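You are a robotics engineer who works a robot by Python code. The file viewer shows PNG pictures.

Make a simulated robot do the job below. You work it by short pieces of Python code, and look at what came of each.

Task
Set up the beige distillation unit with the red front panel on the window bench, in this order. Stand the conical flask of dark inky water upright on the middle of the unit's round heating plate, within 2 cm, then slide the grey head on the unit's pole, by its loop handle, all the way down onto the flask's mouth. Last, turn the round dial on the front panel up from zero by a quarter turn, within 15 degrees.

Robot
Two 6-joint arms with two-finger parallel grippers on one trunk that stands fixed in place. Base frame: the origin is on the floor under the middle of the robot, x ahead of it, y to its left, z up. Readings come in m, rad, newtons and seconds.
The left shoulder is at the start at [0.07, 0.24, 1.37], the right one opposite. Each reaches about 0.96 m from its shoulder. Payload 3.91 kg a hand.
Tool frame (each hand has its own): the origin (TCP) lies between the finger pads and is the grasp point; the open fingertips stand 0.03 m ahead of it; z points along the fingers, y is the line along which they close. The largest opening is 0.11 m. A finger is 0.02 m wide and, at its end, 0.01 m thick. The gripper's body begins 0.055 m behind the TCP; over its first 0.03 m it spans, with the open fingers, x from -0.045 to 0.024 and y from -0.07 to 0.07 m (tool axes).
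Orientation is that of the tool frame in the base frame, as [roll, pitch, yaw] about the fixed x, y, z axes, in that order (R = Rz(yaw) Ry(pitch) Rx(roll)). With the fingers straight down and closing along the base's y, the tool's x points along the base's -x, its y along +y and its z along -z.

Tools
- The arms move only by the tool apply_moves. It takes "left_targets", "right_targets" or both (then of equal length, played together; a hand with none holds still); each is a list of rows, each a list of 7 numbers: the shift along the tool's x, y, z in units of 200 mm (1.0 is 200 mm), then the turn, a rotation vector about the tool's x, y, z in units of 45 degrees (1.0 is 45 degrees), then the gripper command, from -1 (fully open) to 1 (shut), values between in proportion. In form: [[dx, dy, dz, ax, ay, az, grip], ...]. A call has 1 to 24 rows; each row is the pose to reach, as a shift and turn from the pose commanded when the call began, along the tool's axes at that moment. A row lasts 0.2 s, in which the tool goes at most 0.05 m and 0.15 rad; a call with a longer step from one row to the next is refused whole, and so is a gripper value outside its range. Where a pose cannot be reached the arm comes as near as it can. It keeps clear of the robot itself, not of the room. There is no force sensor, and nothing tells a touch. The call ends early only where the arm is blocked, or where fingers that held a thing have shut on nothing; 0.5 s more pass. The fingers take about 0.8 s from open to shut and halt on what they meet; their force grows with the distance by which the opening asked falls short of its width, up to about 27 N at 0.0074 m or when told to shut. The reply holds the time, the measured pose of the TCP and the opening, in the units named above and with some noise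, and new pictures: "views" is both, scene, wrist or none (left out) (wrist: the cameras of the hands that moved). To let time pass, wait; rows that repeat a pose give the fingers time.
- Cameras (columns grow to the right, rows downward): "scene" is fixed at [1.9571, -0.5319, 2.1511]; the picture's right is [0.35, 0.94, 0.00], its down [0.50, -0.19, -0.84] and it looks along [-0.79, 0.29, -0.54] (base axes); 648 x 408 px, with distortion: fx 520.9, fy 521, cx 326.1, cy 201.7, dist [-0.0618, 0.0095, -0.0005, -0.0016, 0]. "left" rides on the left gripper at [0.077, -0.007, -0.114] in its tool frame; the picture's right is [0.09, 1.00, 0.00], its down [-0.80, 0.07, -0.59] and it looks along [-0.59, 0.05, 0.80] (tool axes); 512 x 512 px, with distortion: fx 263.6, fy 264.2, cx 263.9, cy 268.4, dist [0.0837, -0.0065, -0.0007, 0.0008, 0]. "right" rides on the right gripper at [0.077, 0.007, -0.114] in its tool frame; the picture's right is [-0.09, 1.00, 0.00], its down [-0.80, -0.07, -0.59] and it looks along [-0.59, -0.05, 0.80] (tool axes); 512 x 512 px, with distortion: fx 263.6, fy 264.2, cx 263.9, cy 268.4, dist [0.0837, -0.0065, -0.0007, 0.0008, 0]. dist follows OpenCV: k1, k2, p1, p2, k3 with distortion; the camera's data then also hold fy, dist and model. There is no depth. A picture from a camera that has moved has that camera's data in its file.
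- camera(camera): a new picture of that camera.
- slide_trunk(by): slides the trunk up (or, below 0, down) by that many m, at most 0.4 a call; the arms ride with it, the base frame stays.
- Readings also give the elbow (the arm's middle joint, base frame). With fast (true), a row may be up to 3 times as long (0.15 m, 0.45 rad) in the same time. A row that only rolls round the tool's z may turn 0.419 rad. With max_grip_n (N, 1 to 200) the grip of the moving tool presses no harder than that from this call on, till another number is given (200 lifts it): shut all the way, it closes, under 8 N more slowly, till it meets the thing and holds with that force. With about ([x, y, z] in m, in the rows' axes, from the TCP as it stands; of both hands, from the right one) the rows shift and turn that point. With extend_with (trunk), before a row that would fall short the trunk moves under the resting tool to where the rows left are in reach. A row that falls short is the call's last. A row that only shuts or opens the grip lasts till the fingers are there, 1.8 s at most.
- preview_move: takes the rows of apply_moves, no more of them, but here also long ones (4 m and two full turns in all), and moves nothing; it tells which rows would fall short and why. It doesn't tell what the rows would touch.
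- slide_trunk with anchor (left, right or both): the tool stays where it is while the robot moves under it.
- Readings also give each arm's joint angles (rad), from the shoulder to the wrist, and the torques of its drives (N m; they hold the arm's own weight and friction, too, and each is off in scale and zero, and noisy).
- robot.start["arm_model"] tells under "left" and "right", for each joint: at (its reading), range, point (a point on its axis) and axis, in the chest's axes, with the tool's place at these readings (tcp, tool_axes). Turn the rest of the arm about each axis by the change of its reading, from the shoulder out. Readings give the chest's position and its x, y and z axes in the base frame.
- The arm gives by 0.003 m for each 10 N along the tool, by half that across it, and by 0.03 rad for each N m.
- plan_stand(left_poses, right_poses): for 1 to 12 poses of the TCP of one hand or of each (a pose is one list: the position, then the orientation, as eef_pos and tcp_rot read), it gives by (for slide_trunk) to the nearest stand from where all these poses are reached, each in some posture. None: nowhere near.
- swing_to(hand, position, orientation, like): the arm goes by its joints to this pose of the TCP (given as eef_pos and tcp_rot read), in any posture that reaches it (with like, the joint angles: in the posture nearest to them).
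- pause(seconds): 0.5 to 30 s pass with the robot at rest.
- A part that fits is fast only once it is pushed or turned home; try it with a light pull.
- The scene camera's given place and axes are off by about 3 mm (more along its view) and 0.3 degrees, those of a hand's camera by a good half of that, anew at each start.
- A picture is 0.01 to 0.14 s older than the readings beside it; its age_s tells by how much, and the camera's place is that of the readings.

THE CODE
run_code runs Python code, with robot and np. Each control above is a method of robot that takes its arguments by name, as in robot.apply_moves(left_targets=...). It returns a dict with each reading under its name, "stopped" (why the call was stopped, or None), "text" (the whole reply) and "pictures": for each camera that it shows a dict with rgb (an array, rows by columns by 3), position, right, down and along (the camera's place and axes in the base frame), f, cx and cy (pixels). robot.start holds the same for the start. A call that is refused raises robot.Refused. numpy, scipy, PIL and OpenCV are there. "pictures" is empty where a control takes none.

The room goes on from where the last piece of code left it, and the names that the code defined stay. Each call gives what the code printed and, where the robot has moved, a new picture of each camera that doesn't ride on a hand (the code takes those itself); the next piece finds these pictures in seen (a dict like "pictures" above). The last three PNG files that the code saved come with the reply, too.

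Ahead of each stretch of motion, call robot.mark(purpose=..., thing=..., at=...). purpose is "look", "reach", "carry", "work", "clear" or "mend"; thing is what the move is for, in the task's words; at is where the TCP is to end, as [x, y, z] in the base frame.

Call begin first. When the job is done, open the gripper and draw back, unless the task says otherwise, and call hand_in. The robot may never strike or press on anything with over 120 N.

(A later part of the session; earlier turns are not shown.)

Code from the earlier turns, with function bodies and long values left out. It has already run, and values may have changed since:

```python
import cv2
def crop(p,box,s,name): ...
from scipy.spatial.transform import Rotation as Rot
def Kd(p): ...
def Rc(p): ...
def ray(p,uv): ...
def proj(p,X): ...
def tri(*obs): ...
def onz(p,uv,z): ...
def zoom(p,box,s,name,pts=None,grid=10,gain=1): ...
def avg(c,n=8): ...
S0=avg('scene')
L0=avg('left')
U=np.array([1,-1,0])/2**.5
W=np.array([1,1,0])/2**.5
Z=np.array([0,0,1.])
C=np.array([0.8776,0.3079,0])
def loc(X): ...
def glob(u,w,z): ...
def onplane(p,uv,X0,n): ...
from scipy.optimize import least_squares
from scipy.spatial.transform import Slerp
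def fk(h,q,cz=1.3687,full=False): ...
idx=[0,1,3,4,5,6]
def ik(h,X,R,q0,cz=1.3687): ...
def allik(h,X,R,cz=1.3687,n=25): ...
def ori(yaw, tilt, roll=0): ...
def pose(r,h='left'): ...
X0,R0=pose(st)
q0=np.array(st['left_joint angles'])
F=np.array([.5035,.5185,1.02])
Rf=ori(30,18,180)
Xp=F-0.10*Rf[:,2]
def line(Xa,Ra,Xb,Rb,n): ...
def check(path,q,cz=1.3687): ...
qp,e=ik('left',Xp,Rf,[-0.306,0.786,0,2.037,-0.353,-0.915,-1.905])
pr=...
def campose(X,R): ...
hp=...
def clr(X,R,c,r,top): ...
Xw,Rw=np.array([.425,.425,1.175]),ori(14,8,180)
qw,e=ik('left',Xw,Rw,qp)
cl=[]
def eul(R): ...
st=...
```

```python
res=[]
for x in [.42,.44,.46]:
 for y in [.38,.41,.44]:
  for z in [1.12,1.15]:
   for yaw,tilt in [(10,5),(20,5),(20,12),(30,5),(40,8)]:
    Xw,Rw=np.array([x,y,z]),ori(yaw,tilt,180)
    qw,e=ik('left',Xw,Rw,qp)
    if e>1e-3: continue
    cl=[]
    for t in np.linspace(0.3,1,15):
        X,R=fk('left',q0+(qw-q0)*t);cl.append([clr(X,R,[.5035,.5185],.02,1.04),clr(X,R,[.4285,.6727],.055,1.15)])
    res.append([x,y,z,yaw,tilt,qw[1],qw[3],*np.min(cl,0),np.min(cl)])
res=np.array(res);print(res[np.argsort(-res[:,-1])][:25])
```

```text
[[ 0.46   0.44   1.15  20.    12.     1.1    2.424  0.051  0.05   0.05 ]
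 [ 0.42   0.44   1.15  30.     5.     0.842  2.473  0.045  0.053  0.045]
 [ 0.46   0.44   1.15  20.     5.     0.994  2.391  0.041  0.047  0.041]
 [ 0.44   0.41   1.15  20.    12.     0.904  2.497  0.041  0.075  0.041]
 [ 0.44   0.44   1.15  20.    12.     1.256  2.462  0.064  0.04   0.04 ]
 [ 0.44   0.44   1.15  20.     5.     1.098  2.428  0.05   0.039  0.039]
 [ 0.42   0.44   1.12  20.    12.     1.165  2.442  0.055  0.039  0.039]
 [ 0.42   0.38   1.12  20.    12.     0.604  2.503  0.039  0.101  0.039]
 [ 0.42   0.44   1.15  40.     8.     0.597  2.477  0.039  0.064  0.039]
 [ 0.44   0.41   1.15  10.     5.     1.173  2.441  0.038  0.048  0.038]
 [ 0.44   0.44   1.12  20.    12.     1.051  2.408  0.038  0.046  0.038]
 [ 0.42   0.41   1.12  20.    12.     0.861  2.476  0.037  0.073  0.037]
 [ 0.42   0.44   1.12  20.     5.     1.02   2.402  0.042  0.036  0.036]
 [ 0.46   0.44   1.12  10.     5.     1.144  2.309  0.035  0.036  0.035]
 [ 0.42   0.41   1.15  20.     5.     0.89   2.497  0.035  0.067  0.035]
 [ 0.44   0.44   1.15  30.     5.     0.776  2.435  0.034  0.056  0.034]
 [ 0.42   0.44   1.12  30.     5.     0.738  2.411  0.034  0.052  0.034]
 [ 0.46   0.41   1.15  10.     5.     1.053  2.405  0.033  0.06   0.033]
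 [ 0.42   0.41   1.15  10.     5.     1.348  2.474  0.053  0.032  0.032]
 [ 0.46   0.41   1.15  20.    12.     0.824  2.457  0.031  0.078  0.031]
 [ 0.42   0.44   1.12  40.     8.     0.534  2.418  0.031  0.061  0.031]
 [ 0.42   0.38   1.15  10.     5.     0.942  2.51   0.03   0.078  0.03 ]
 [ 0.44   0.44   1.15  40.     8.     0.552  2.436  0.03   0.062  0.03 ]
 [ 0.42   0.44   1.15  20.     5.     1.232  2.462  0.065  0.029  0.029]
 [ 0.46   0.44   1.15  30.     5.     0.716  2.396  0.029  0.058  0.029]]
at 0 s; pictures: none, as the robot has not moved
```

```python
res=[]
for x in [.43,.45,.47]:
 for y in [.43,.45,.47]:
  for z in [1.17,1.2]:
   for yaw,tilt in [(20,5),(20,12),(25,8),(30,5),(30,15),(40,8)]:
    Xw,Rw=np.array([x,y,z]),ori(yaw,tilt,180)
    qw,e=ik('left',Xw,Rw,qp)
    if e>1e-3: continue
    cl=[]
    for t in np.linspace(0.3,1,15):
        X,R=fk('left',q0+(qw-q0)*t);cl.append([clr(X,R,[.5035,.5185],.02,1.04),clr(X,R,[.4285,.6727],.055,1.15)])
    res.append([x,y,z,yaw,tilt,qw[1],qw[3],*np.min(cl,0),np.min(cl)])
res=np.array(res);print(res[np.argsort(-res[:,-1])][:20])
```

```text
[[ 0.47   0.43   1.2   30.    15.     0.807  2.496  0.081  0.071  0.071]
 [ 0.47   0.43   1.2   25.     8.     0.915  2.48   0.072  0.065  0.065]
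 [ 0.45   0.43   1.2   30.     5.     0.804  2.511  0.063  0.066  0.063]
 [ 0.47   0.43   1.2   30.     5.     0.73   2.466  0.062  0.068  0.062]
 [ 0.47   0.43   1.2   40.     8.     0.49   2.454  0.061  0.068  0.061]
 [ 0.45   0.43   1.2   40.     8.     0.536  2.502  0.061  0.071  0.061]
 [ 0.45   0.43   1.17  30.    15.     0.818  2.501  0.06   0.071  0.06 ]
 [ 0.47   0.43   1.2   20.    12.     1.172  2.489  0.088  0.059  0.059]
 [ 0.47   0.43   1.17  20.    12.     1.031  2.447  0.058  0.062  0.058]
 [ 0.47   0.43   1.2   20.     5.     1.07   2.466  0.075  0.056  0.056]
 [ 0.47   0.45   1.2   30.    15.     0.998  2.475  0.094  0.056  0.056]
 [ 0.43   0.45   1.17  40.     8.     0.697  2.484  0.056  0.056  0.056]
 [ 0.45   0.45   1.2   40.     8.     0.7    2.487  0.075  0.056  0.056]
 [ 0.47   0.45   1.17  30.    15.     0.906  2.436  0.067  0.055  0.055]
 [ 0.47   0.45   1.2   40.     8.     0.637  2.439  0.073  0.055  0.055]
 [ 0.45   0.45   1.17  30.    15.     1.013  2.48   0.075  0.054  0.054]
 [ 0.45   0.43   1.17  20.    12.     1.17   2.488  0.067  0.054  0.054]
 [ 0.47   0.43   1.17  30.    15.     0.741  2.456  0.054  0.07   0.054]
 [ 0.47   0.45   1.2   30.     5.     0.897  2.446  0.076  0.052  0.052]
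 [ 0.45   0.43   1.17  20.     5.     1.048  2.458  0.052  0.052  0.052]]
at 0 s; pictures: none, as the robot has not moved
```

```python
Xw,Rw=np.array([.455,.435,1.175]),ori(25,14,180)
qw,e=ik('left',Xw,Rw,qp);print(qw,e)
cl=[]
for t in np.linspace(0,1,21):
    X,R,pts=fk('left',q0+(qw-q0)*t,full=True);cl.append([clr(X,R,[.5035,.5185],.02,1.04),clr(X,R,[.4285,.6727],.055,1.15)])
print(np.min(cl,0))
if np.min(cl)>0.055 and e<1e-3:
    robot.mark(purpose='reach',thing='conical flask of dark inky water',at=F.tolist())
    st=robot.swing_to(hand='left',position=Xw.tolist(),orientation=eul(Rw),like=qw.tolist());print(st['text'])
    L1=avg('left');zoom(L1,(0,0,512,512),2,'l.png',grid=0,pts=[[.5035,.5185,1.038],glob(0,0,1.2),glob(0,0,.986)])
```

```text
[-0.33   1.027  0.     2.491 -0.275 -1.271 -1.862] 3.9213161961536314e-07
[0.07  0.061]
time_s: 4.7
left_eef_pos: [0.4551, 0.4351, 1.1755]
left_tcp_rot: [-3.135, -1.324, 0.43]
left_gripper_width: 0.1099
left_joint angles: [-0.34, 1.049, 0.0, 2.494, -0.276, -1.276, -1.838]
left_joint torques: [2.84, 9.42, -0.78, 5.36, -0.72, 0.22, 0.03]
left_elbow: [0.0217, 0.5953, 1.1677]
right_eef_pos: [0.3522, -0.5305, 1.4395]
right_tcp_rot: [-3.141, 0.0, -3.142]
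right_gripper_width: 0.11
right_joint angles: [0.452, 1.939, 0.0, 1.906, 2.063, -1.881, 0.328]
right_joint torques: [4.75, 10.92, -1.48, -2.33, 0.29, 0.21, 0.14]
right_elbow: [0.0241, -0.6216, 1.5106]
trunk travel left (down, up): [-0.865, 0.075]
chest position: [0.0021, 0.0002, 1.3682]
chest axes: [[1.0, 0.0, -0.0012], [0.0, 1.0, 0.0003], [0.0012, -0.0003, 1.0]]
at 5 s; pictures: scene, l.png
```

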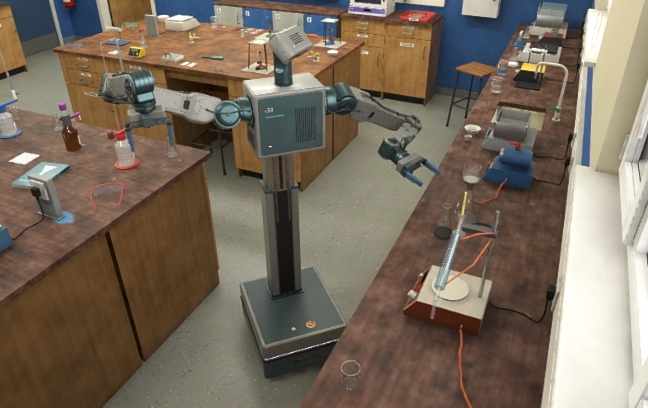

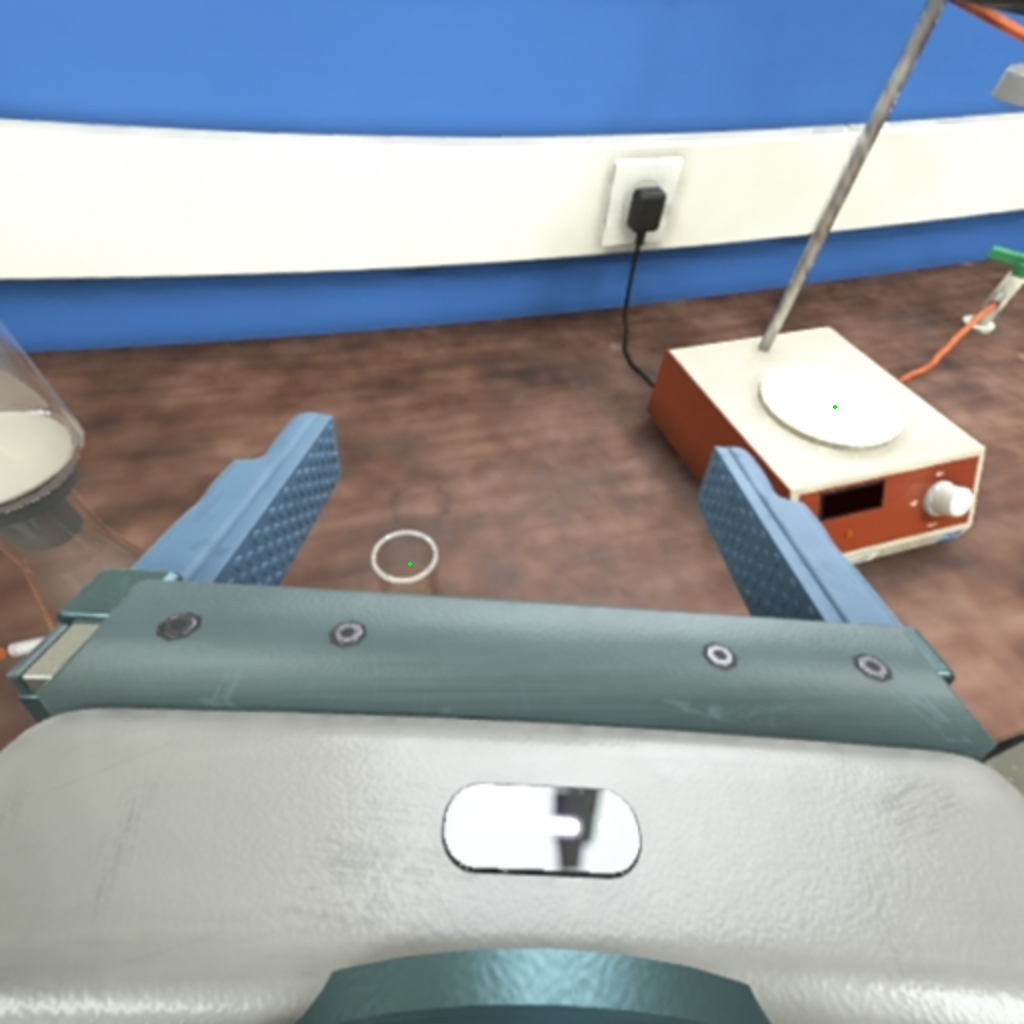

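```python
zoom(L1,(370,150,500,290),8,'a.png')
zoom(L1,(440,0,512,70),12,'b.png')
zoom(L1,(175,255,235,305),14,'l.png')
```

```text
at 5 s; pictures: a.png, b.png, l.png
```

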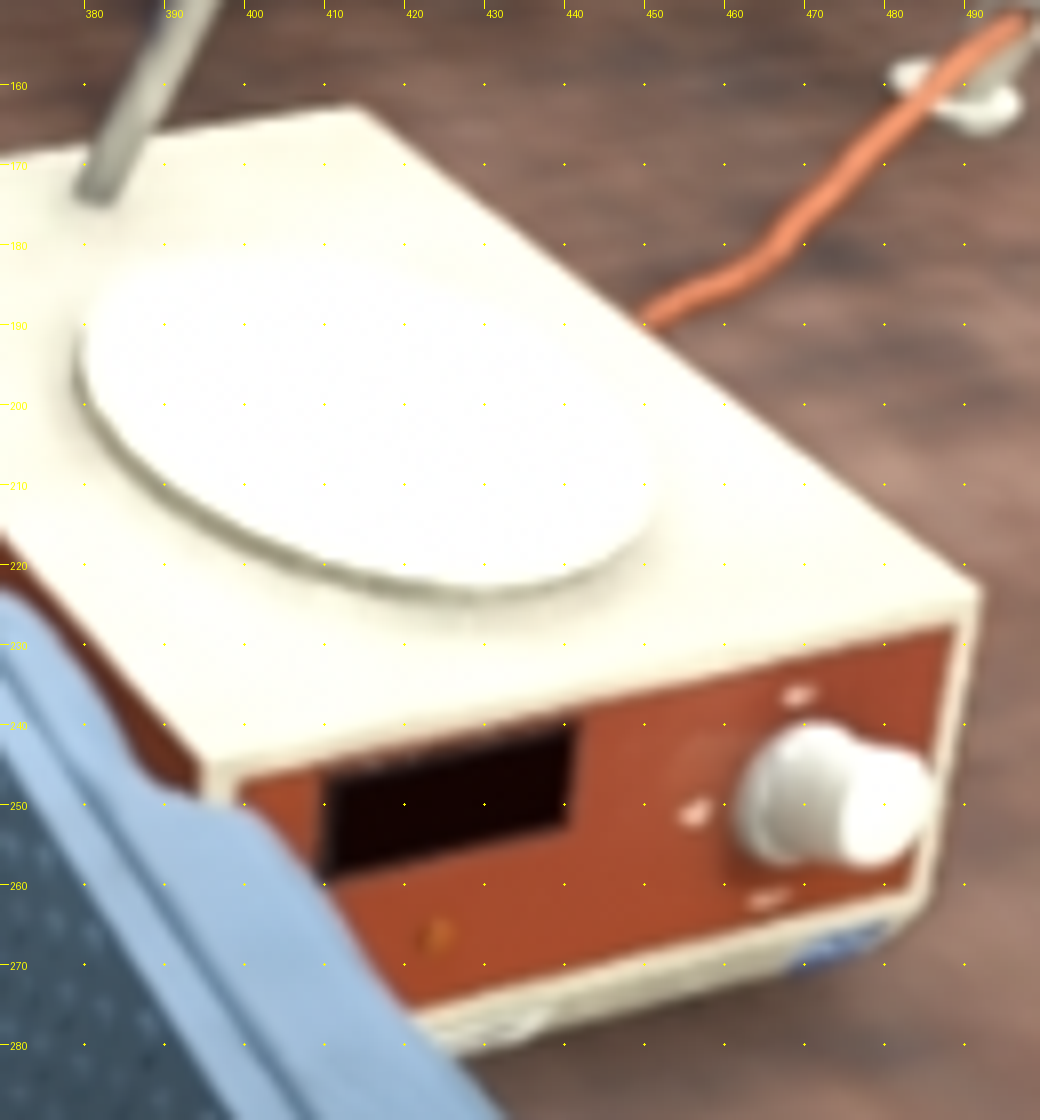

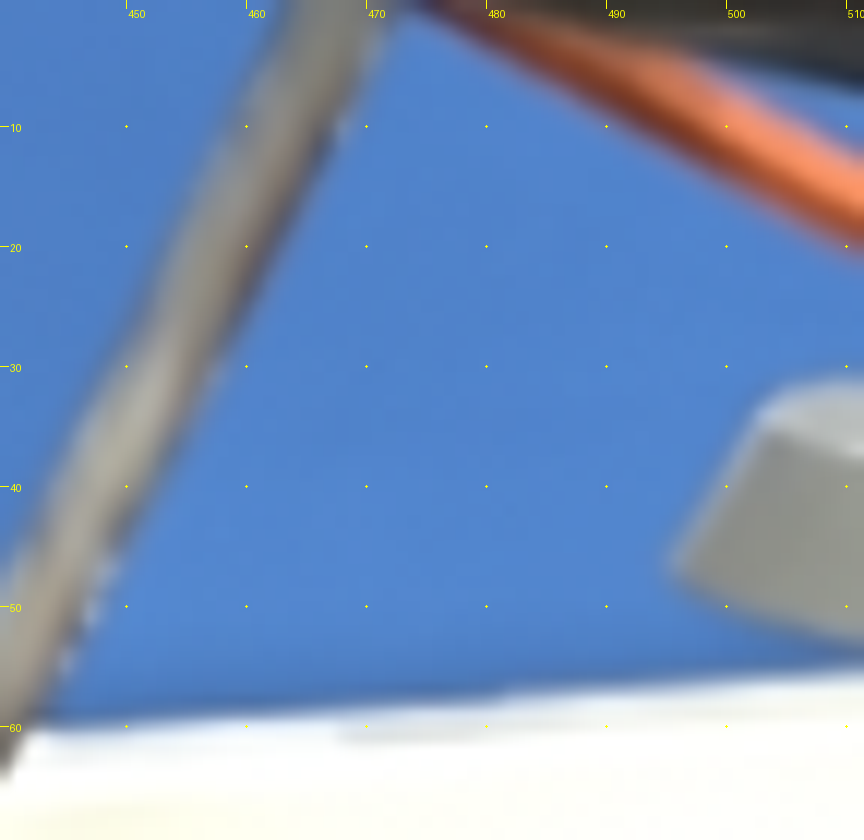

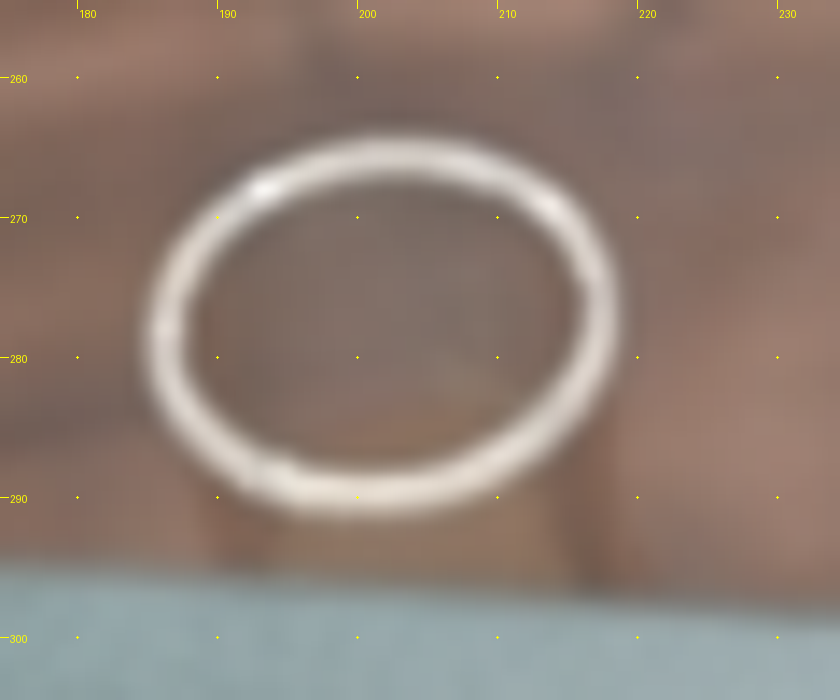

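```python
for n,s,a,b in [('mouth',(446.8,205.5),(308,167),(201.7,277.3)),('tf far',(431.7,264.4),(207.5,251.5),(394.3,245)),('tf near',(416,300.3),(158.5,290),(492.3,223)),('dial',(409.3,292),(161,271),(480,250.3)),('lowfront',(402.8,309.5),(153.3,269),(485.5,262))]:
    print(n,tri((S0,s),(L0,a),(L1,b)),tri((L0,a),(L1,b))[0],tri((S0,s),(L1,b))[0])
print('pole',tri((S0,(479.5,296.3)),(L1,(381.3,173.8))))
print('tb near',tri((S0,(481,319)),(L1,(414,162.5))))
def circ(p,uvs,z):
    Q=np.array([onz(p,uv,z)[:2] for uv in uvs]);s=least_squares(lambda x:np.linalg.norm(Q-x[:2],axis=1)-x[2],[*Q.mean(0),.05]);return s.x.round(4),np.abs(s.fun).max().round(4)
np.set_printoptions(precision=4)
for z in(.984,.987,.99):
    print(z,circ(L1,[(379.8,194),(383,202),(390,209.5),(400,215.7),(410,219.7),(420,222),(430,222.5),(440,220.7),(450,213)],z),circ(S0,[(431.3,285),(434,291.5),(442,297.5),(452,299.7),(462,297.3),(468.3,289),(465,281.5),(452,275),(436,277.5)],z),circ(L0,[(182.5,290),(187,280),(195,276),(204,274.7),(215,277.5),(224,285),(228.5,295)],z))
print('cap',loc(onplane(L1,(495,47),C,W)),loc(onplane(L1,(503,34),C,W)))
print('bench',loc(onplane(S0,(477,335.5),glob(.099,0,0),U)),loc(onplane(S0,(403,313.5),glob(.099,0,0),U)))
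```

```text
mouth (array([0.505, 0.52 , 1.04 ]), [array([ 0.5, -0.4]), array([0.5, 0. ]), array([2.2, 2.1])]) [0.501 0.518 1.049] [0.505 0.52  1.039]
tf far (array([0.745, 0.32 , 0.981]), [array([ 0.7, -0.2]), array([1.2, 0.6]), array([2.8, 2.5])]) [0.738 0.323 0.989] [0.746 0.322 0.981]
tf near (array([0.888, 0.179, 0.98 ]), [array([ 0.7, -0.3]), array([0.8, 1.1]), array([2.2, 2.9])]) [0.874 0.187 0.991] [0.89  0.18  0.981]
dial (array([0.83 , 0.188, 0.964]), [array([0.8, 0. ]), array([0.4, 0.1]), array([2.3, 1.5])]) [0.829 0.19  0.965] [0.83  0.188 0.963]
lowfront (array([0.859, 0.151, 0.922]), [array([ 0.7, -0.1]), array([0.9, 0.7]), array([2.6, 2.3])]) [0.852 0.156 0.93 ] [0.861 0.152 0.923]
pole (array([0.948, 0.383, 0.983]), [array([ 0.8, -0.3]), array([0.9, 1.1])])
tb near (array([1.036, 0.329, 0.982]), [array([ 0.8, -0.3]), array([0.8, 1. ])])
0.984 (array([0.886 , 0.3131, 0.0618]), np.float64(0.0009)) (array([0.8734, 0.312 , 0.0618]), np.float64(0.002)) (array([0.8799, 0.3068, 0.0631]), np.float64(0.002))
0.987 (array([0.8807, 0.314 , 0.0612]), np.float64(0.0009)) (array([0.8761, 0.3099, 0.0617]), np.float64(0.002)) (array([0.8772, 0.3075, 0.0627]), np.float64(0.002))
0.99 (array([0.8754, 0.315 , 0.0606]), np.float64(0.0009)) (array([0.8789, 0.3077, 0.0615]), np.float64(0.0019)) (array([0.8744, 0.3081, 0.0624]), np.float64(0.002))
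cap [-0.0438 -0.      1.2032] [-0.044  -0.      1.2136]
bench [0.099  0.124  0.9072] [ 0.099  -0.1235  0.905 ]
at 5 s; pictures: none, as the robot has not moved
```

```python
views={'S0':S0,'L0':L0,'L1':L1}
obs={'mouth':dict(S0=(446.8,205.5),L0=(308,167),L1=(201.7,277.0)),
'tff':dict(S0=(431.7,264.4),L0=(207.5,251.5),L1=(394.3,245)),
'tfn':dict(S0=(416,300.3),L0=(158.5,290),L1=(492.3,223)),
'dial':dict(S0=(409.3,292),L0=(161,271),L1=(480,250.3)),
'lfn':dict(S0=(402.8,309.5),L0=(153.3,269),L1=(485.5,262)),
'pole':dict(S0=(479.5,296.3),L1=(381.3,173.8)),
'tbn':dict(S0=(481,319),L1=(414,162.5)),
'tbf':dict(S0=(491.7,280.3),L0=(262,299),L1=(334,175)),
'liq':dict(S0=(442.7,231.5),L0=(300.5,148))}
def adj(p,x):
    q=dict(p);R=Rc(p);R2=R@Rot.from_rotvec(x[:3]).as_matrix()
    q['position']=p['position']+R@x[3:6];q['right'],q['down'],q['along']=R2.T;return q
def BA():
    global xs,xl
    names=list(obs);X=np.array([tri(*[(views[v],uv) for v,uv in obs[n].items()])[0] for n in names])
    def f(x):
        V={k:adj(p,x[:6] if k[0]=='S' else x[6:12]) for k,p in views.items()}
        r=[x[:3]/.005,x[3:6]/[.003,.003,.006],x[6:9]/.004,x[9:12]/.002]
        for i,n in enumerate(names):
            for v,uv in obs[n].items(): r.append((proj(V[v],x[12+3*i:15+3*i])[0]-uv)/(.4 if v[0]=='S' else .7))
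        return np.concatenate(r)
    s=least_squares(f,np.r_[np.zeros(12),X.ravel()],x_scale=.003);xs,xl=s.x[:6],s.x[6:12]
    print('scene',xs,'hand',xl,'rms',np.sqrt(np.mean(s.fun[12:]**2)),np.abs(s.fun[12:]).max())
    out={n:s.x[12+3*i:15+3*i] for i,n in enumerate(names)}
    for n in names: print(n,out[n],loc(out[n]))
    return out
B=BA()
for z in(.984,.987,.99):
    print(z,circ(adj(L1,xl),[(379.8,194),(383,202),(390,209.5),(400,215.7),(410,219.7),(420,222),(430,222.5),(440,220.7),(450,213)],z),circ(adj(S0,xs),[(431.3,285),(434,291.5),(442,297.5),(452,299.7),(462,297.3),(468.3,289),(465,281.5),(452,275),(436,277.5)],z),circ(adj(L0,xl),[(182.5,290),(187,280),(195,276),(204,274.7),(215,277.5),(224,285),(228.5,295)],z))
```

```text
scene [-0.0008  0.0023  0.0022  0.0004  0.0003  0.0004] hand [-0.0024  0.0016  0.0004  0.0017  0.0013 -0.0003] rms 0.3877005759828992 1.2019763058866115
mouth [0.5078 0.5227 1.0354] [-0.4134 -0.1096  1.0354]
tff [0.7484 0.3208 0.9786] [-0.1005 -0.0822  0.9786]
tfn [0.8913 0.1792 0.9797] [ 0.1007 -0.0813  0.9797]
dial [0.8323 0.1877 0.9622] [ 0.053  -0.1171  0.9622]
lfn [0.8619 0.1514 0.9215] [ 0.0996 -0.1217  0.9215]
pole [0.9513 0.3822 0.9809] [-0.0004  0.1047  0.9809]
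tbn [1.0398 0.3273 0.9801] [0.101  0.1284 0.9801]
tbf [0.8975 0.4691 0.9787] [-0.0999  0.128   0.9787]
liq [0.5052 0.5225 0.9068] [-0.4151 -0.1116  0.9068]
0.984 (array([0.8834, 0.3101, 0.0617]), np.float64(0.0009)) (array([0.8782, 0.3135, 0.0617]), np.float64(0.0019)) (array([0.8837, 0.3093, 0.0633]), np.float64(0.002))
0.987 (array([0.8781, 0.311 , 0.0611]), np.float64(0.0009)) (array([0.881 , 0.3114, 0.0615]), np.float64(0.0019)) (array([0.8809, 0.31  , 0.063 ]), np.float64(0.002))
0.99 (array([0.8727, 0.312 , 0.0604]), np.float64(0.0009)) (array([0.8838, 0.3092, 0.0614]), np.float64(0.0019)) (array([0.8782, 0.3106, 0.0626]), np.float64(0.002))
at 5 s; pictures: none, as the robot has not moved
```

```python
C=np.array([.8805,.3105,0])
cmd=[Xw.copy(),Rw.copy(),-1.0]
def g_of(w): return 1-2*w/.11
def rows_of(path,gs):
    Xc,Rk,_=cmd
    return [[*(Rk.T@(X-Xc)/.2),*(Rot.from_matrix(Rk.T@R).as_rotvec()/(np.pi/4)),float(g)] for (X,R),g in zip(path,gs)]
def go(path,g=None,views='none',**kw):
    global st
    gs=[cmd[2] if g is None else g]*len(path) if np.isscalar(g) or g is None else g
    rows=[[float(v) for v in r] for r in rows_of(path,gs)]
    st=robot.apply_moves(left_targets=rows,views=views,**kw)
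    cmd[:]=[path[-1][0].copy(),path[-1][1].copy(),gs[-1]]
    X,R=pose(st);print('stopped',st['stopped'],'t',st['time_s'],'pos',X,'err',X-cmd[0],Rot.from_matrix(R@cmd[1].T).as_rotvec(),'w',st['left_gripper_width'],'\n q',st['left_joint angles'],'tau',st['left_joint torques'])
    if st['stopped']: print(st['text'])
def ease(n,a=.25):
    t=np.arange(1,n+1)/n;v=1/(1-a)
    return np.where(t<a,v*t*t/(2*a),np.where(t>1-a,1-v*(1-t)**2/(2*a),v*(t-a/2)))
from math import comb
def bez(ctrl,Rb,n,a=.25):
    P_=np.array([cmd[0]]+[np.array(c) for c in ctrl]);k=len(P_)-1;tt=np.linspace(0,1,400)
    cur=sum(comb(k,i)*(tt**i*(1-tt)**(k-i))[:,None]*P_[i] for i in range(k+1))
    s=np.r_[0,np.cumsum(np.linalg.norm(np.diff(cur,axis=0),axis=1))]+1e-9*tt;s/=s[-1]
    sl=Slerp([0,1],Rot.from_matrix([cmd[1],Rb]))
    return [(np.array([np.interp(e,s,cur[:,j]) for j in range(3)]),sl(min(e,1)).as_matrix()) for e in ease(n,a)]
F=np.array([.5065,.522,1.018]);Rf=ori(28,15,180)
Xp=F-.07*Rf[:,2]
path=bez([Xp+[-.012,-.012,.03],Xp],Rf,6)
check(path,np.array(st['left_joint angles']))
robot.mark(purpose='reach',thing='conical flask of dark inky water',at=F.tolist())
go(path,g_of(.085))
L2=avg('left');zoom(adj(L2,xl),(130,80,400,320),4,'l.png',pts=[[*F[:2],z] for z in(1.036,1.018,1.0,.9)])
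```

```text
[0.4531 0.4391 1.1648] [ 0.8775  0.4133 -0.2432] [-0.36  1.03  2.47 -0.3  -1.25 -1.83] 0.0 el [0.01 0.59 1.16] cam [0.37 0.4  1.27]
[0.4485 0.4503 1.1366] [ 0.8723  0.4223 -0.2466] [-0.44  1.02  2.43 -0.38 -1.19 -1.76] 0.0 el [-0.    0.59  1.17] cam [0.37 0.41 1.24]
[0.4445 0.4626 1.1057] [ 0.8664  0.432  -0.2504] [-0.49  0.99  2.36 -0.45 -1.12 -1.72] 0.0 el [-0.02  0.58  1.16] cam [0.36 0.42 1.21]
[0.4424 0.4749 1.0746] [ 0.8605  0.4416 -0.2541] [-0.52  0.93  2.29 -0.52 -1.05 -1.69] 0.0 el [-0.03  0.57  1.15] cam [0.36 0.43 1.18]
[0.4441 0.4862 1.0462] [ 0.8549  0.4503 -0.2576] [-0.52  0.87  2.22 -0.56 -0.97 -1.68] 0.0 el [-0.04  0.55  1.13] cam [0.36 0.44 1.15]
[0.4468 0.4903 1.0361] [ 0.8529  0.4535 -0.2588] [-0.51  0.84  2.19 -0.58 -0.94 -1.69] 0.0 el [-0.04  0.55  1.12] cam [0.37 0.45 1.14]
stopped None t 6.3 pos [0.4472 0.4915 1.0345] err [ 0.0004  0.0012 -0.0016] [-0.0015  0.0003 -0.0011] w 0.085 
 q [-0.51, 0.855, 0.0, 2.183, -0.578, -0.941, -1.674] tau [1.96, 7.9, -0.8, 6.6, -0.54, 0.24, -0.05]
at 6 s; pictures: scene, l.png
```

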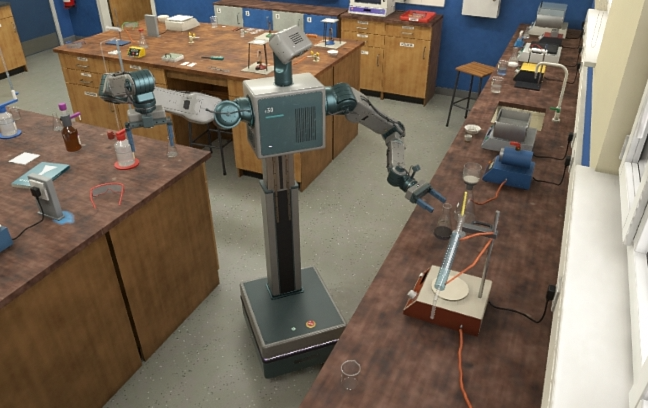

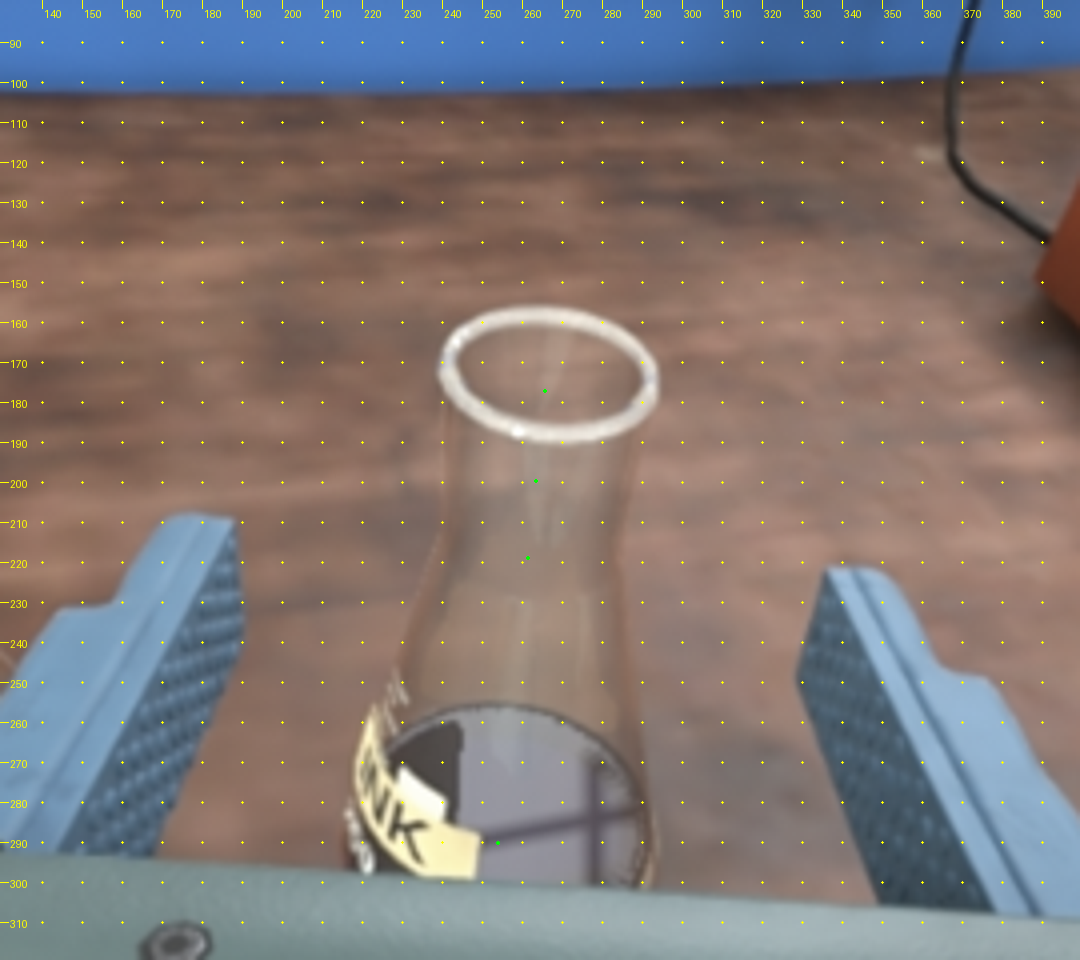

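```python
views['L2']=L2;obs['mouth']['L2']=(266.7,171.8)
B=BA()
for z in (1.036,1.038,1.04,1.042):
    print(z,circ(adj(L2,xl),[(241,171),(248,161.3),(263,158),(282,162.5),(292.3,175),(285,185),(270,188),(250,183.3)],z),circ(adj(L1,xl),[(186.2,278),(193.3,268),(203,265.7),(213.6,269),(217.5,276),(212,285.5),(201,289.7),(190,286.3)],z))
```

```text
scene [0.0012 0.0019 0.0016 0.0005 0.0003 0.002 ] hand [-0.001   0.002   0.0021  0.0013  0.0014 -0.0004] rms 0.4672827872717268 1.2588095337729654
mouth [0.5058 0.5216 1.0405] [-0.4142 -0.1157  1.0405]
tff [0.7451 0.3215 0.9813] [-0.1035 -0.0879  0.9813]
tfn [0.8877 0.1804 0.9816] [ 0.0971 -0.087   0.9816]
dial [0.8288 0.1889 0.9644] [ 0.0494 -0.1225  0.9644]
lfn [0.8585 0.1527 0.9236] [ 0.096  -0.1271  0.9236]
pole [0.948  0.3824 0.9834] [-0.0032  0.0986  0.9834]
tbn [1.0364 0.3277 0.9824] [0.0981 0.1224 0.9824]
tbf [0.8942 0.4689 0.9813] [-0.1023  0.1217  0.9813]
liq [0.5033 0.5219 0.9116] [-0.4162 -0.1172  0.9116]
1.036 (array([0.5121, 0.5247, 0.0175]), np.float64(0.0001)) (array([0.5076, 0.5227, 0.0167]), np.float64(0.0004))
1.038 (array([0.5092, 0.5233, 0.0171]), np.float64(0.0001)) (array([0.5065, 0.5217, 0.0165]), np.float64(0.0004))
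1.04 (array([0.5063, 0.5219, 0.0168]), np.float64(0.0002)) (array([0.5053, 0.5207, 0.0164]), np.float64(0.0004))
1.042 (array([0.5034, 0.5205, 0.0165]), np.float64(0.0002)) (array([0.5041, 0.5197, 0.0163]), np.float64(0.0004))
at 6 s; pictures: none, as the robot has not moved
```

```python
def ortho(p,u0,u1,w0,w1,z,step=.001):
    uu,ww=np.meshgrid(np.arange(u0,u1,step),np.arange(w1,w0,-step))
    X=C+uu[...,None]*U+ww[...,None]*W+z*Z
    m=proj(p,X.reshape(-1,3)).reshape(*uu.shape,2).astype('float32')
    return cv2.remap(p['rgb'],m[...,0],m[...,1],cv2.INTER_CUBIC)
def hpf(a):
    a=a.astype('float32').mean(2);a=cv2.GaussianBlur(a,(0,0),1)-cv2.GaussianBlur(a,(0,0),6);return (a-a.mean())/a.std()
for z in np.arange(.892,.916,.003):
    o=[hpf(ortho(adj(p,x),-.40,-.2,-.02,.14,z,.002)) for p,x in((L0,xl),(L1,xl),(L2,xl))]
    print(round(z,3),[(o[i]*o[j]).mean().round(3) for i,j in((0,1),(0,2),(1,2))])
F=np.array([.505,.521,1.02])
robot.mark(purpose='reach',thing='conical flask of dark inky water',at=F.tolist())
path=bez([F],Rf,4)
go(path+[path[-1]],[g_of(.08),g_of(.07),g_of(.06),g_of(.055),1.0],max_grip_n=15)
L3=avg('left');zoom(adj(L3,xl),(130,80,400,320),4,'l.png',pts=[[*F[:2],z] for z in(1.041,1.02,1.0)])
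```

```text
0.892 [np.float32(0.56), np.float32(0.203), np.float32(0.145)]
0.895 [np.float32(0.591), np.float32(0.271), np.float32(0.163)]
0.898 [np.float32(0.594), np.float32(0.279), np.float32(0.173)]
0.901 [np.float32(0.563), np.float32(0.222), np.float32(0.162)]
0.904 [np.float32(0.502), np.float32(0.131), np.float32(0.154)]
0.907 [np.float32(0.422), np.float32(0.045), np.float32(0.138)]
0.91 [np.float32(0.328), np.float32(-0.022), np.float32(0.105)]
0.913 [np.float32(0.228), np.float32(-0.047), np.float32(0.068)]
0.916 [np.float32(0.133), np.float32(-0.031), np.float32(0.03)]
stopped None t 8.9 pos [0.5034 0.5205 1.0202] err [-0.0016 -0.0005  0.0002] [0.0015 0.0019 0.0006] w 0.0344 
 q [-0.333, 0.784, 0.0, 2.011, -0.49, -0.824, -1.806] tau [3.66, 8.58, -0.83, 6.91, -0.59, 0.21, -0.03]
at 9 s; pictures: scene, l.png
```

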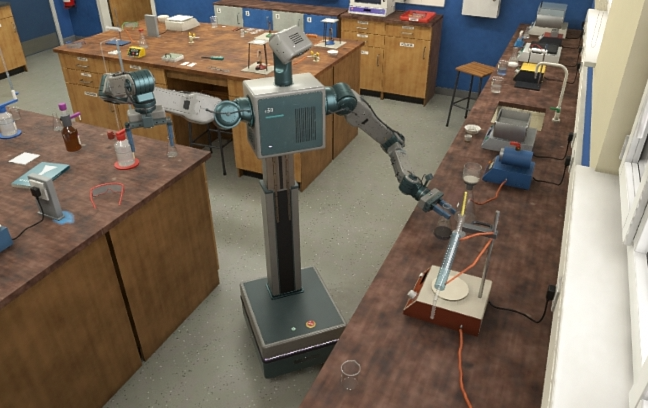

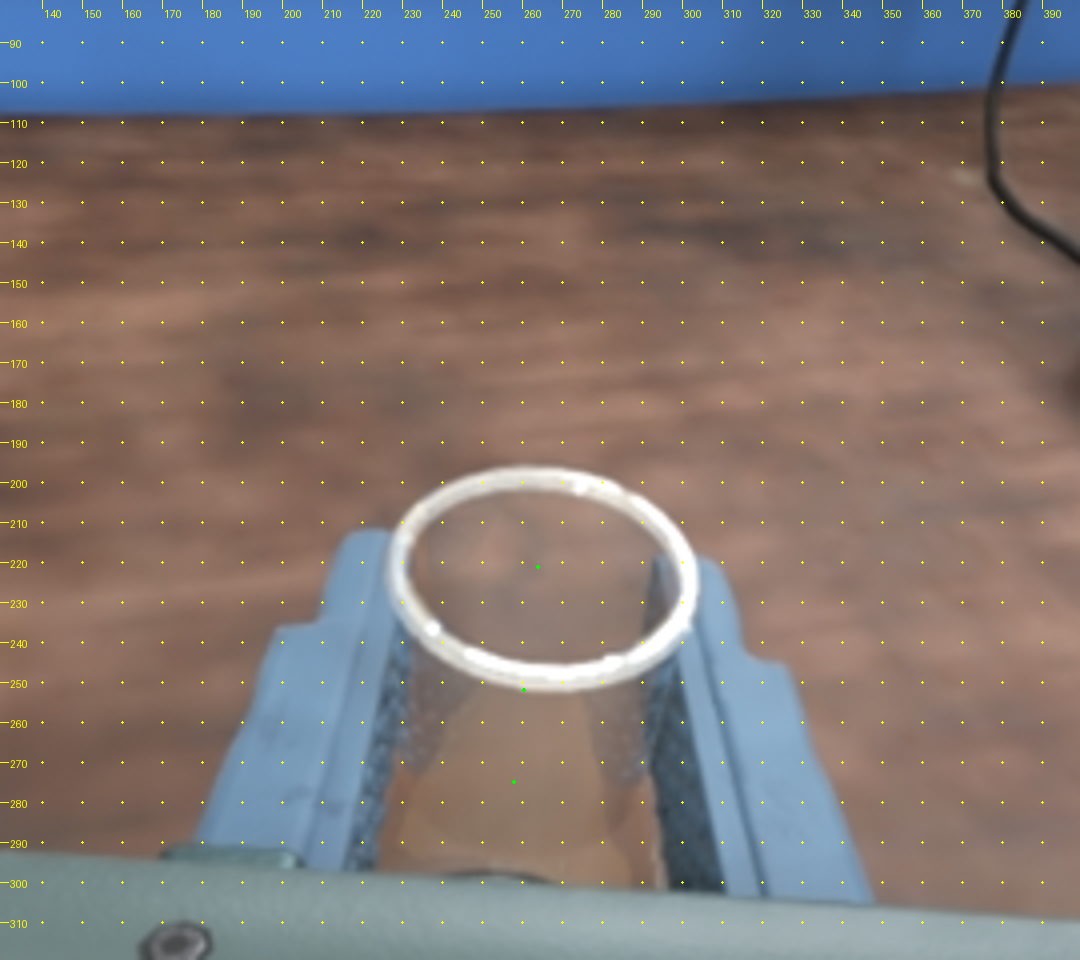

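```python
for z in(.984,.987,.99):
    print(z,circ(adj(L1,xl),[(379.8,194),(383,202),(390,209.5),(400,215.7),(410,219.7),(420,222),(430,222.5),(440,220.7),(450,213)],z),circ(adj(S0,xs),[(431.3,285),(434,291.5),(442,297.5),(452,299.7),(462,297.3),(468.3,289),(465,281.5),(452,275),(436,277.5)],z),circ(adj(L0,xl),[(182.5,290),(187,280),(195,276),(204,274.7),(215,277.5),(224,285),(228.5,295)],z))
C=np.array([.8785,.3112,0])
Rp=ori(20,15,180)
path=bez([F+[0,0,.13],F+[.04,-.03,.13],glob(-.12,-.05,1.135),glob(0,0,1.13)],Rp,18)
for X,R in path: print(loc(X))
q=check(path[2::3],np.array(st['left_joint angles']))
pv=robot.preview_move(left_targets=[[float(v) for v in r] for r in rows_of(path,[1]*len(path))]);print(pv['text'])
```

```text
0.984 (array([0.8838, 0.3099, 0.0617]), np.float64(0.0009)) (array([0.8726, 0.316 , 0.0619]), np.float64(0.002)) (array([0.8821, 0.3093, 0.0632]), np.float64(0.002))
0.987 (array([0.8785, 0.3108, 0.0611]), np.float64(0.0009)) (array([0.8754, 0.3138, 0.0617]), np.float64(0.002)) (array([0.8793, 0.3099, 0.0629]), np.float64(0.002))
0.99 (array([0.8732, 0.3117, 0.0605]), np.float64(0.0009)) (array([0.8782, 0.3116, 0.0616]), np.float64(0.0019)) (array([0.8765, 0.3106, 0.0625]), np.float64(0.002))
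[-0.4124 -0.1158  1.0241]
[-0.4121 -0.1157  1.0366]
[-0.4102 -0.1154  1.0572]
[-0.4028 -0.114   1.0851]
[-0.3807 -0.1095  1.113 ]
[-0.3477 -0.1021  1.1283]
[-0.3121 -0.0936  1.1352]
[-0.276  -0.0847  1.1381]
[-0.2399 -0.0753  1.1389]
[-0.2039 -0.0657  1.1386]
[-0.168  -0.0556  1.1376]
[-0.1322 -0.0452  1.1362]
[-0.0966 -0.0342  1.1345]
[-0.0621 -0.023   1.1329]
[-0.0348 -0.0134  1.1316]
[-0.0154 -0.0062  1.1307]
[-0.0038 -0.0016  1.1302]
[0.   0.   1.13]
[0.5068 0.5197 1.0572] [ 0.8575  0.4446 -0.2588] [-0.33  0.88  2.08 -0.41 -0.9  -1.8 ] 0.0 el [0.   0.56 1.12] cam [0.43 0.48 1.16]
[0.5604 0.4849 1.1283] [ 0.8698  0.4201 -0.2588] [-0.06  0.76  2.13 -0.19 -1.02 -2.16] 0.0 el [0.07 0.52 1.07] cam [0.48 0.45 1.23]
[0.6556 0.4276 1.1389] [ 0.8824  0.3929 -0.2588] [ 0.24  0.39  1.94 -0.23 -1.01 -2.57] 0.0 el [0.18 0.4  1.01] cam [0.57 0.39 1.24]
[0.7531 0.3727 1.1362] [ 0.8942  0.3653 -0.2588] [ 0.45  0.16  1.67 -0.34 -0.9  -2.7 ] 0.0 el [0.27 0.31 1.01] cam [0.67 0.34 1.24]
[0.8444 0.3263 1.1316] [ 0.9042  0.3397 -0.2588] [ 0.65  0.04  1.33 -0.47 -0.75 -2.67] 0.0 el [0.33 0.26 1.06] cam [0.76 0.29 1.24]
[0.8785 0.3112 1.13  ] [ 0.9077  0.3304 -0.2588] [ 0.73  0.01  1.17 -0.53 -0.69 -2.62] 0.0 el [0.36 0.25 1.08] cam [0.79 0.28 1.23]
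every row is in reach
at 9 s; pictures: scene
```

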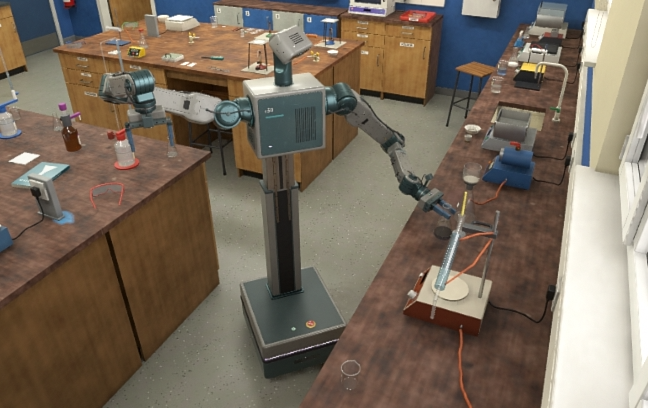

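```python
robot.mark(purpose='carry',thing='conical flask of dark inky water',at=glob(0,0,1.108).tolist())
go(path,1.0)
L4=avg('left');S4=avg('scene',4)
ring=lambda r,z,c=None:[(C if c is None else np.r_[c[:2],0])+[r*np.cos(a),r*np.sin(a),z] for a in np.linspace(0,2*np.pi,36)]
zoom(adj(L4,xl),(0,0,512,340),2.4,'l.png',pts=ring(.062,.988)+[glob(0,0,.988)],grid=0)
zoom(adj(S4,xs),(390,190,510,340),7,'a.png',grid=0,gain=1.2)
```

```text
stopped None t 13.8 pos [0.8781 0.3106 1.1316] err [-0.0004 -0.0006  0.0016] [0.0004 0.0001 0.0005] w 0.0344 
 q [0.728, 0.017, 0.0, 1.196, -0.515, -0.698, -2.628] tau [19.1, 0.23, -0.85, 10.01, -0.38, 1.62, 0.05]
at 14 s; pictures: scene, l.png, a.png
```

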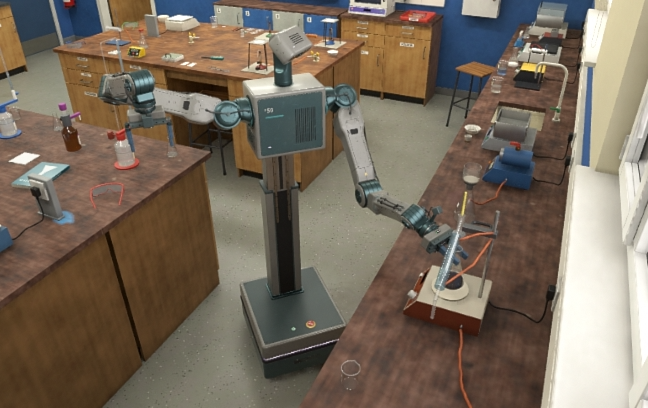

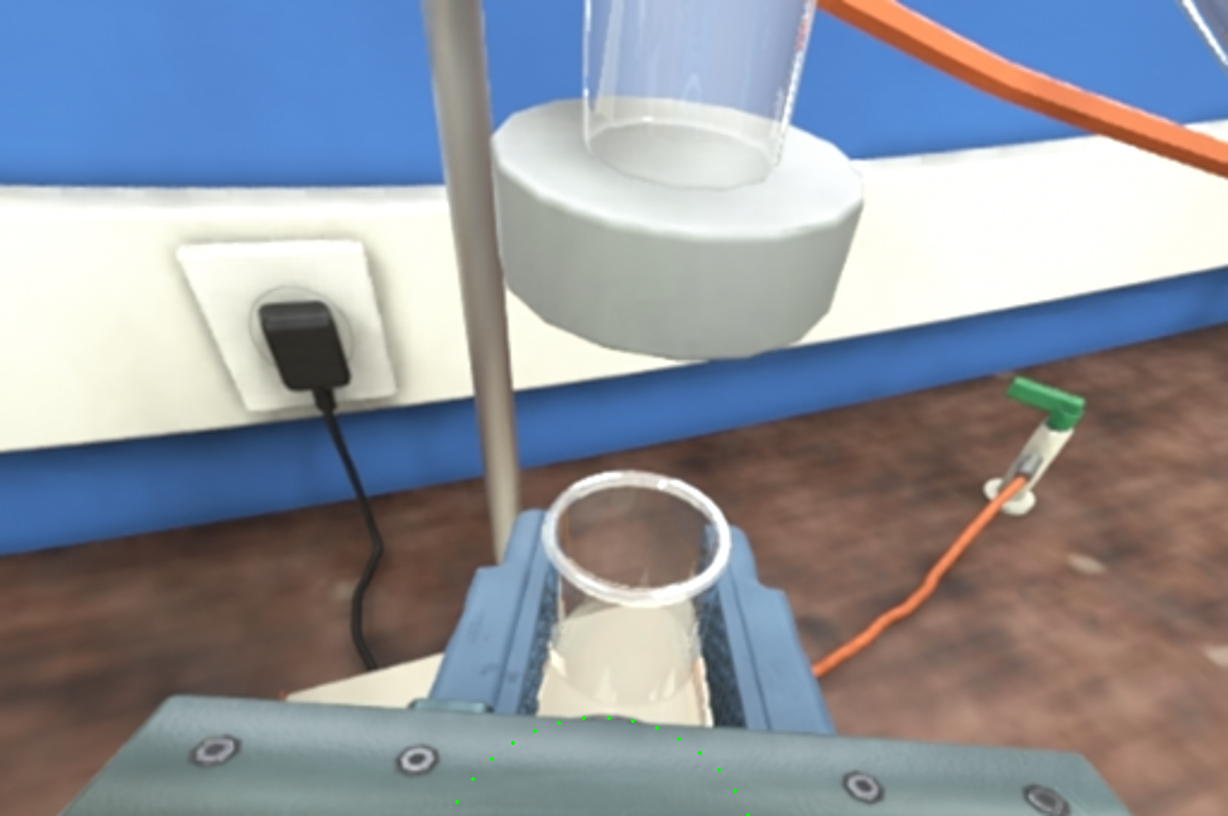

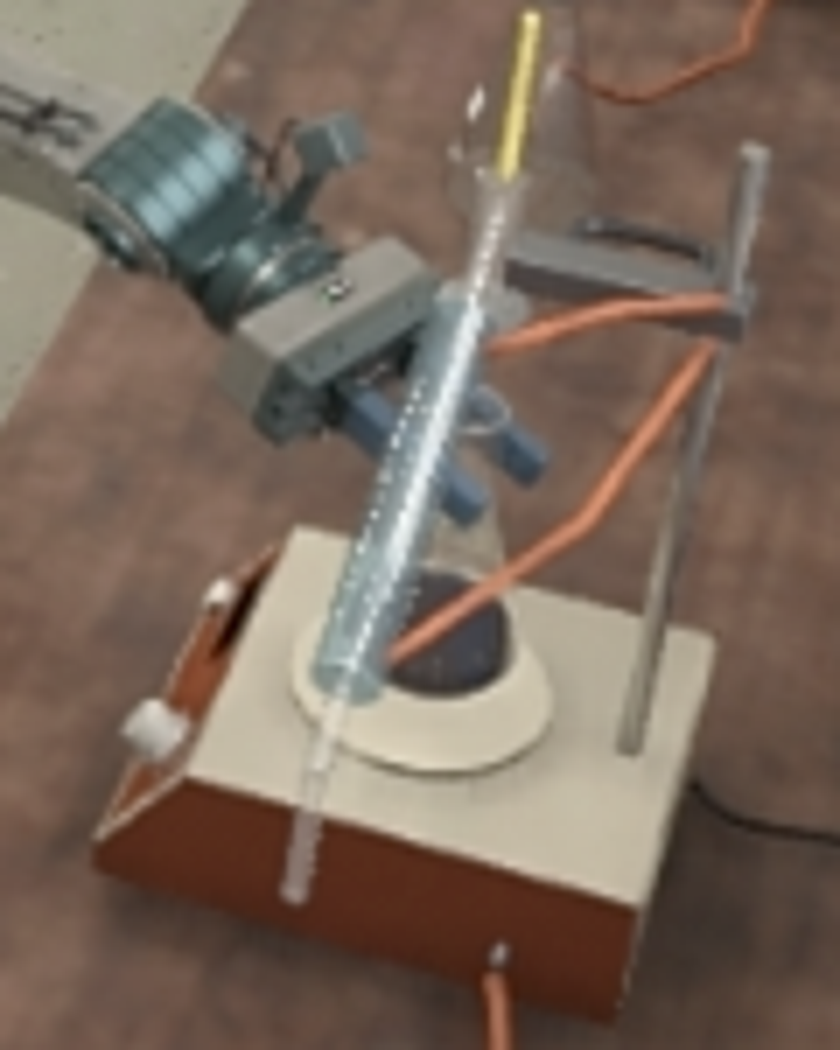

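```python
a4=adj(L4,xl)
f=lambda x,y:(x/2.4-.5,y/2.4-.5)
top=[f(492,145),f(515,116),f(550,102),f(818,137),f(848,160),f(862,195),f(828,225),f(745,238),f(690,234),f(580,207),f(512,175)]
for z in (1.2,1.205,1.208,1.211): print(z,circ(a4,top,z))
bot=[f(507,285),f(570,331),f(665,355),f(712,359),f(795,343),f(829,308)]
for z in (1.18,1.185,1.19,1.195): print(z,circ(a4,bot,z))
print('mouth',circ(a4,[(228.5,220),(237.5,236.5),(267,249),(283,245),(302,224),(288,205),(262,198.5),(238,205)],1.152))
print('mouth3',circ(adj(L3,xl),[(228.5,220),(237.5,236.5),(267,249),(283,245),(302,224),(288,205),(262,198.5),(238,205)],1.041))
zoom(adj(S4,xs),(420,220,490,310),11,'a.png',grid=0,gain=1.2,pts=ring(.0615,.989)+ring(.04,1.02)+ring(.017,1.152)+ring(.025,1.207))
zoom(adj(S0,xs),(420,190,490,250),11,'b.png',grid=0,gain=1.2,pts=ring(.04,.9085,F)+ring(.017,1.041,F))
```

```text
1.2 (array([0.9094, 0.3213, 0.0285]), np.float64(0.001))
1.205 (array([0.8912, 0.3159, 0.0241]), np.float64(0.0008))
1.208 (array([0.8804, 0.3127, 0.0215]), np.float64(0.0008))
1.211 (array([0.8695, 0.3094, 0.0189]), np.float64(0.0007))
1.18 (array([0.9201, 0.3243, 0.0315]), np.float64(0.0004))
1.185 (array([0.9079, 0.3207, 0.0285]), np.float64(0.0004))
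1.19 (array([0.8956, 0.3171, 0.0254]), np.float64(0.0003))
1.195 (array([0.8834, 0.3135, 0.0225]), np.float64(0.0003))
mouth (array([0.8795, 0.3122, 0.0165]), np.float64(0.0006))
mouth3 (array([0.5055, 0.5204, 0.0166]), np.float64(0.0005))
at 14 s; pictures: a.png, b.png
```

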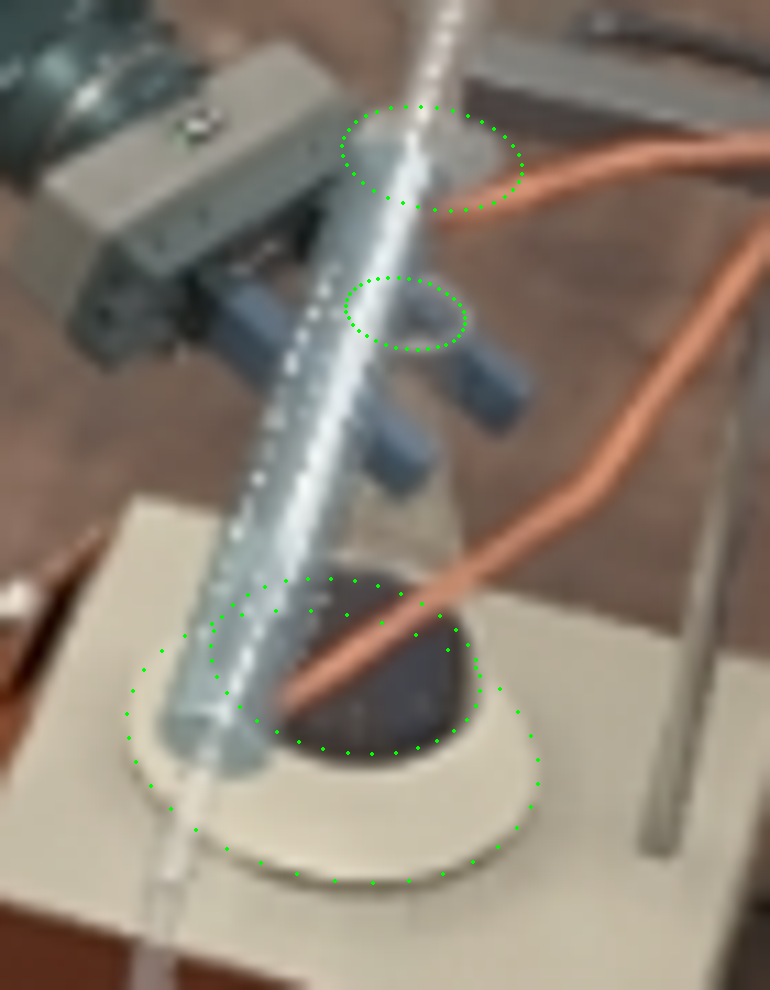

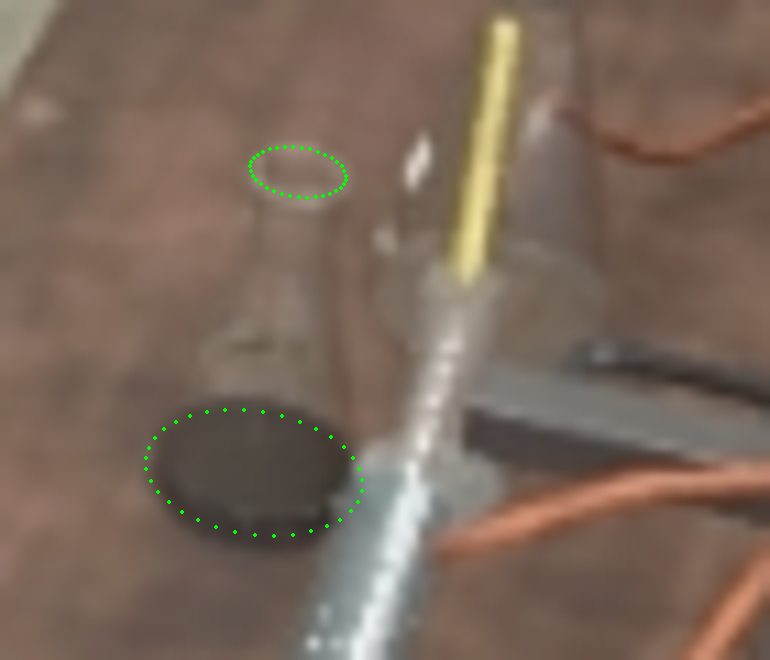

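```python
robot.mark(purpose='carry',thing='conical flask of dark inky water',at=glob(0,0,1.107).tolist())
go([(glob(0,0,z),Rp) for z in (1.123,1.115,1.11,1.107)],1.0)
L5=avg('left');S5=avg('scene',6)
zoom(adj(L5,xl),(130,80,400,320),4,'l.png')
zoom(adj(S5,xs),(420,220,490,310),11,'a.png',grid=0,gain=1.2,pts=ring(.0615,.989)+ring(.04,.9975)+ring(.017,1.13))
```

```text
stopped None t 15.0 pos [0.8782 0.3105 1.1113] err [-0.0003 -0.0007  0.0043] [ 0.0029 -0.0032 -0.0037] w 0.0344 
 q [0.716, 0.017, 0.0, 1.155, -0.552, -0.649, -2.585] tau [15.02, -0.73, -0.85, 6.8, -0.09, 0.31, 0.12]
at 15 s; pictures: scene, l.png, a.png
```

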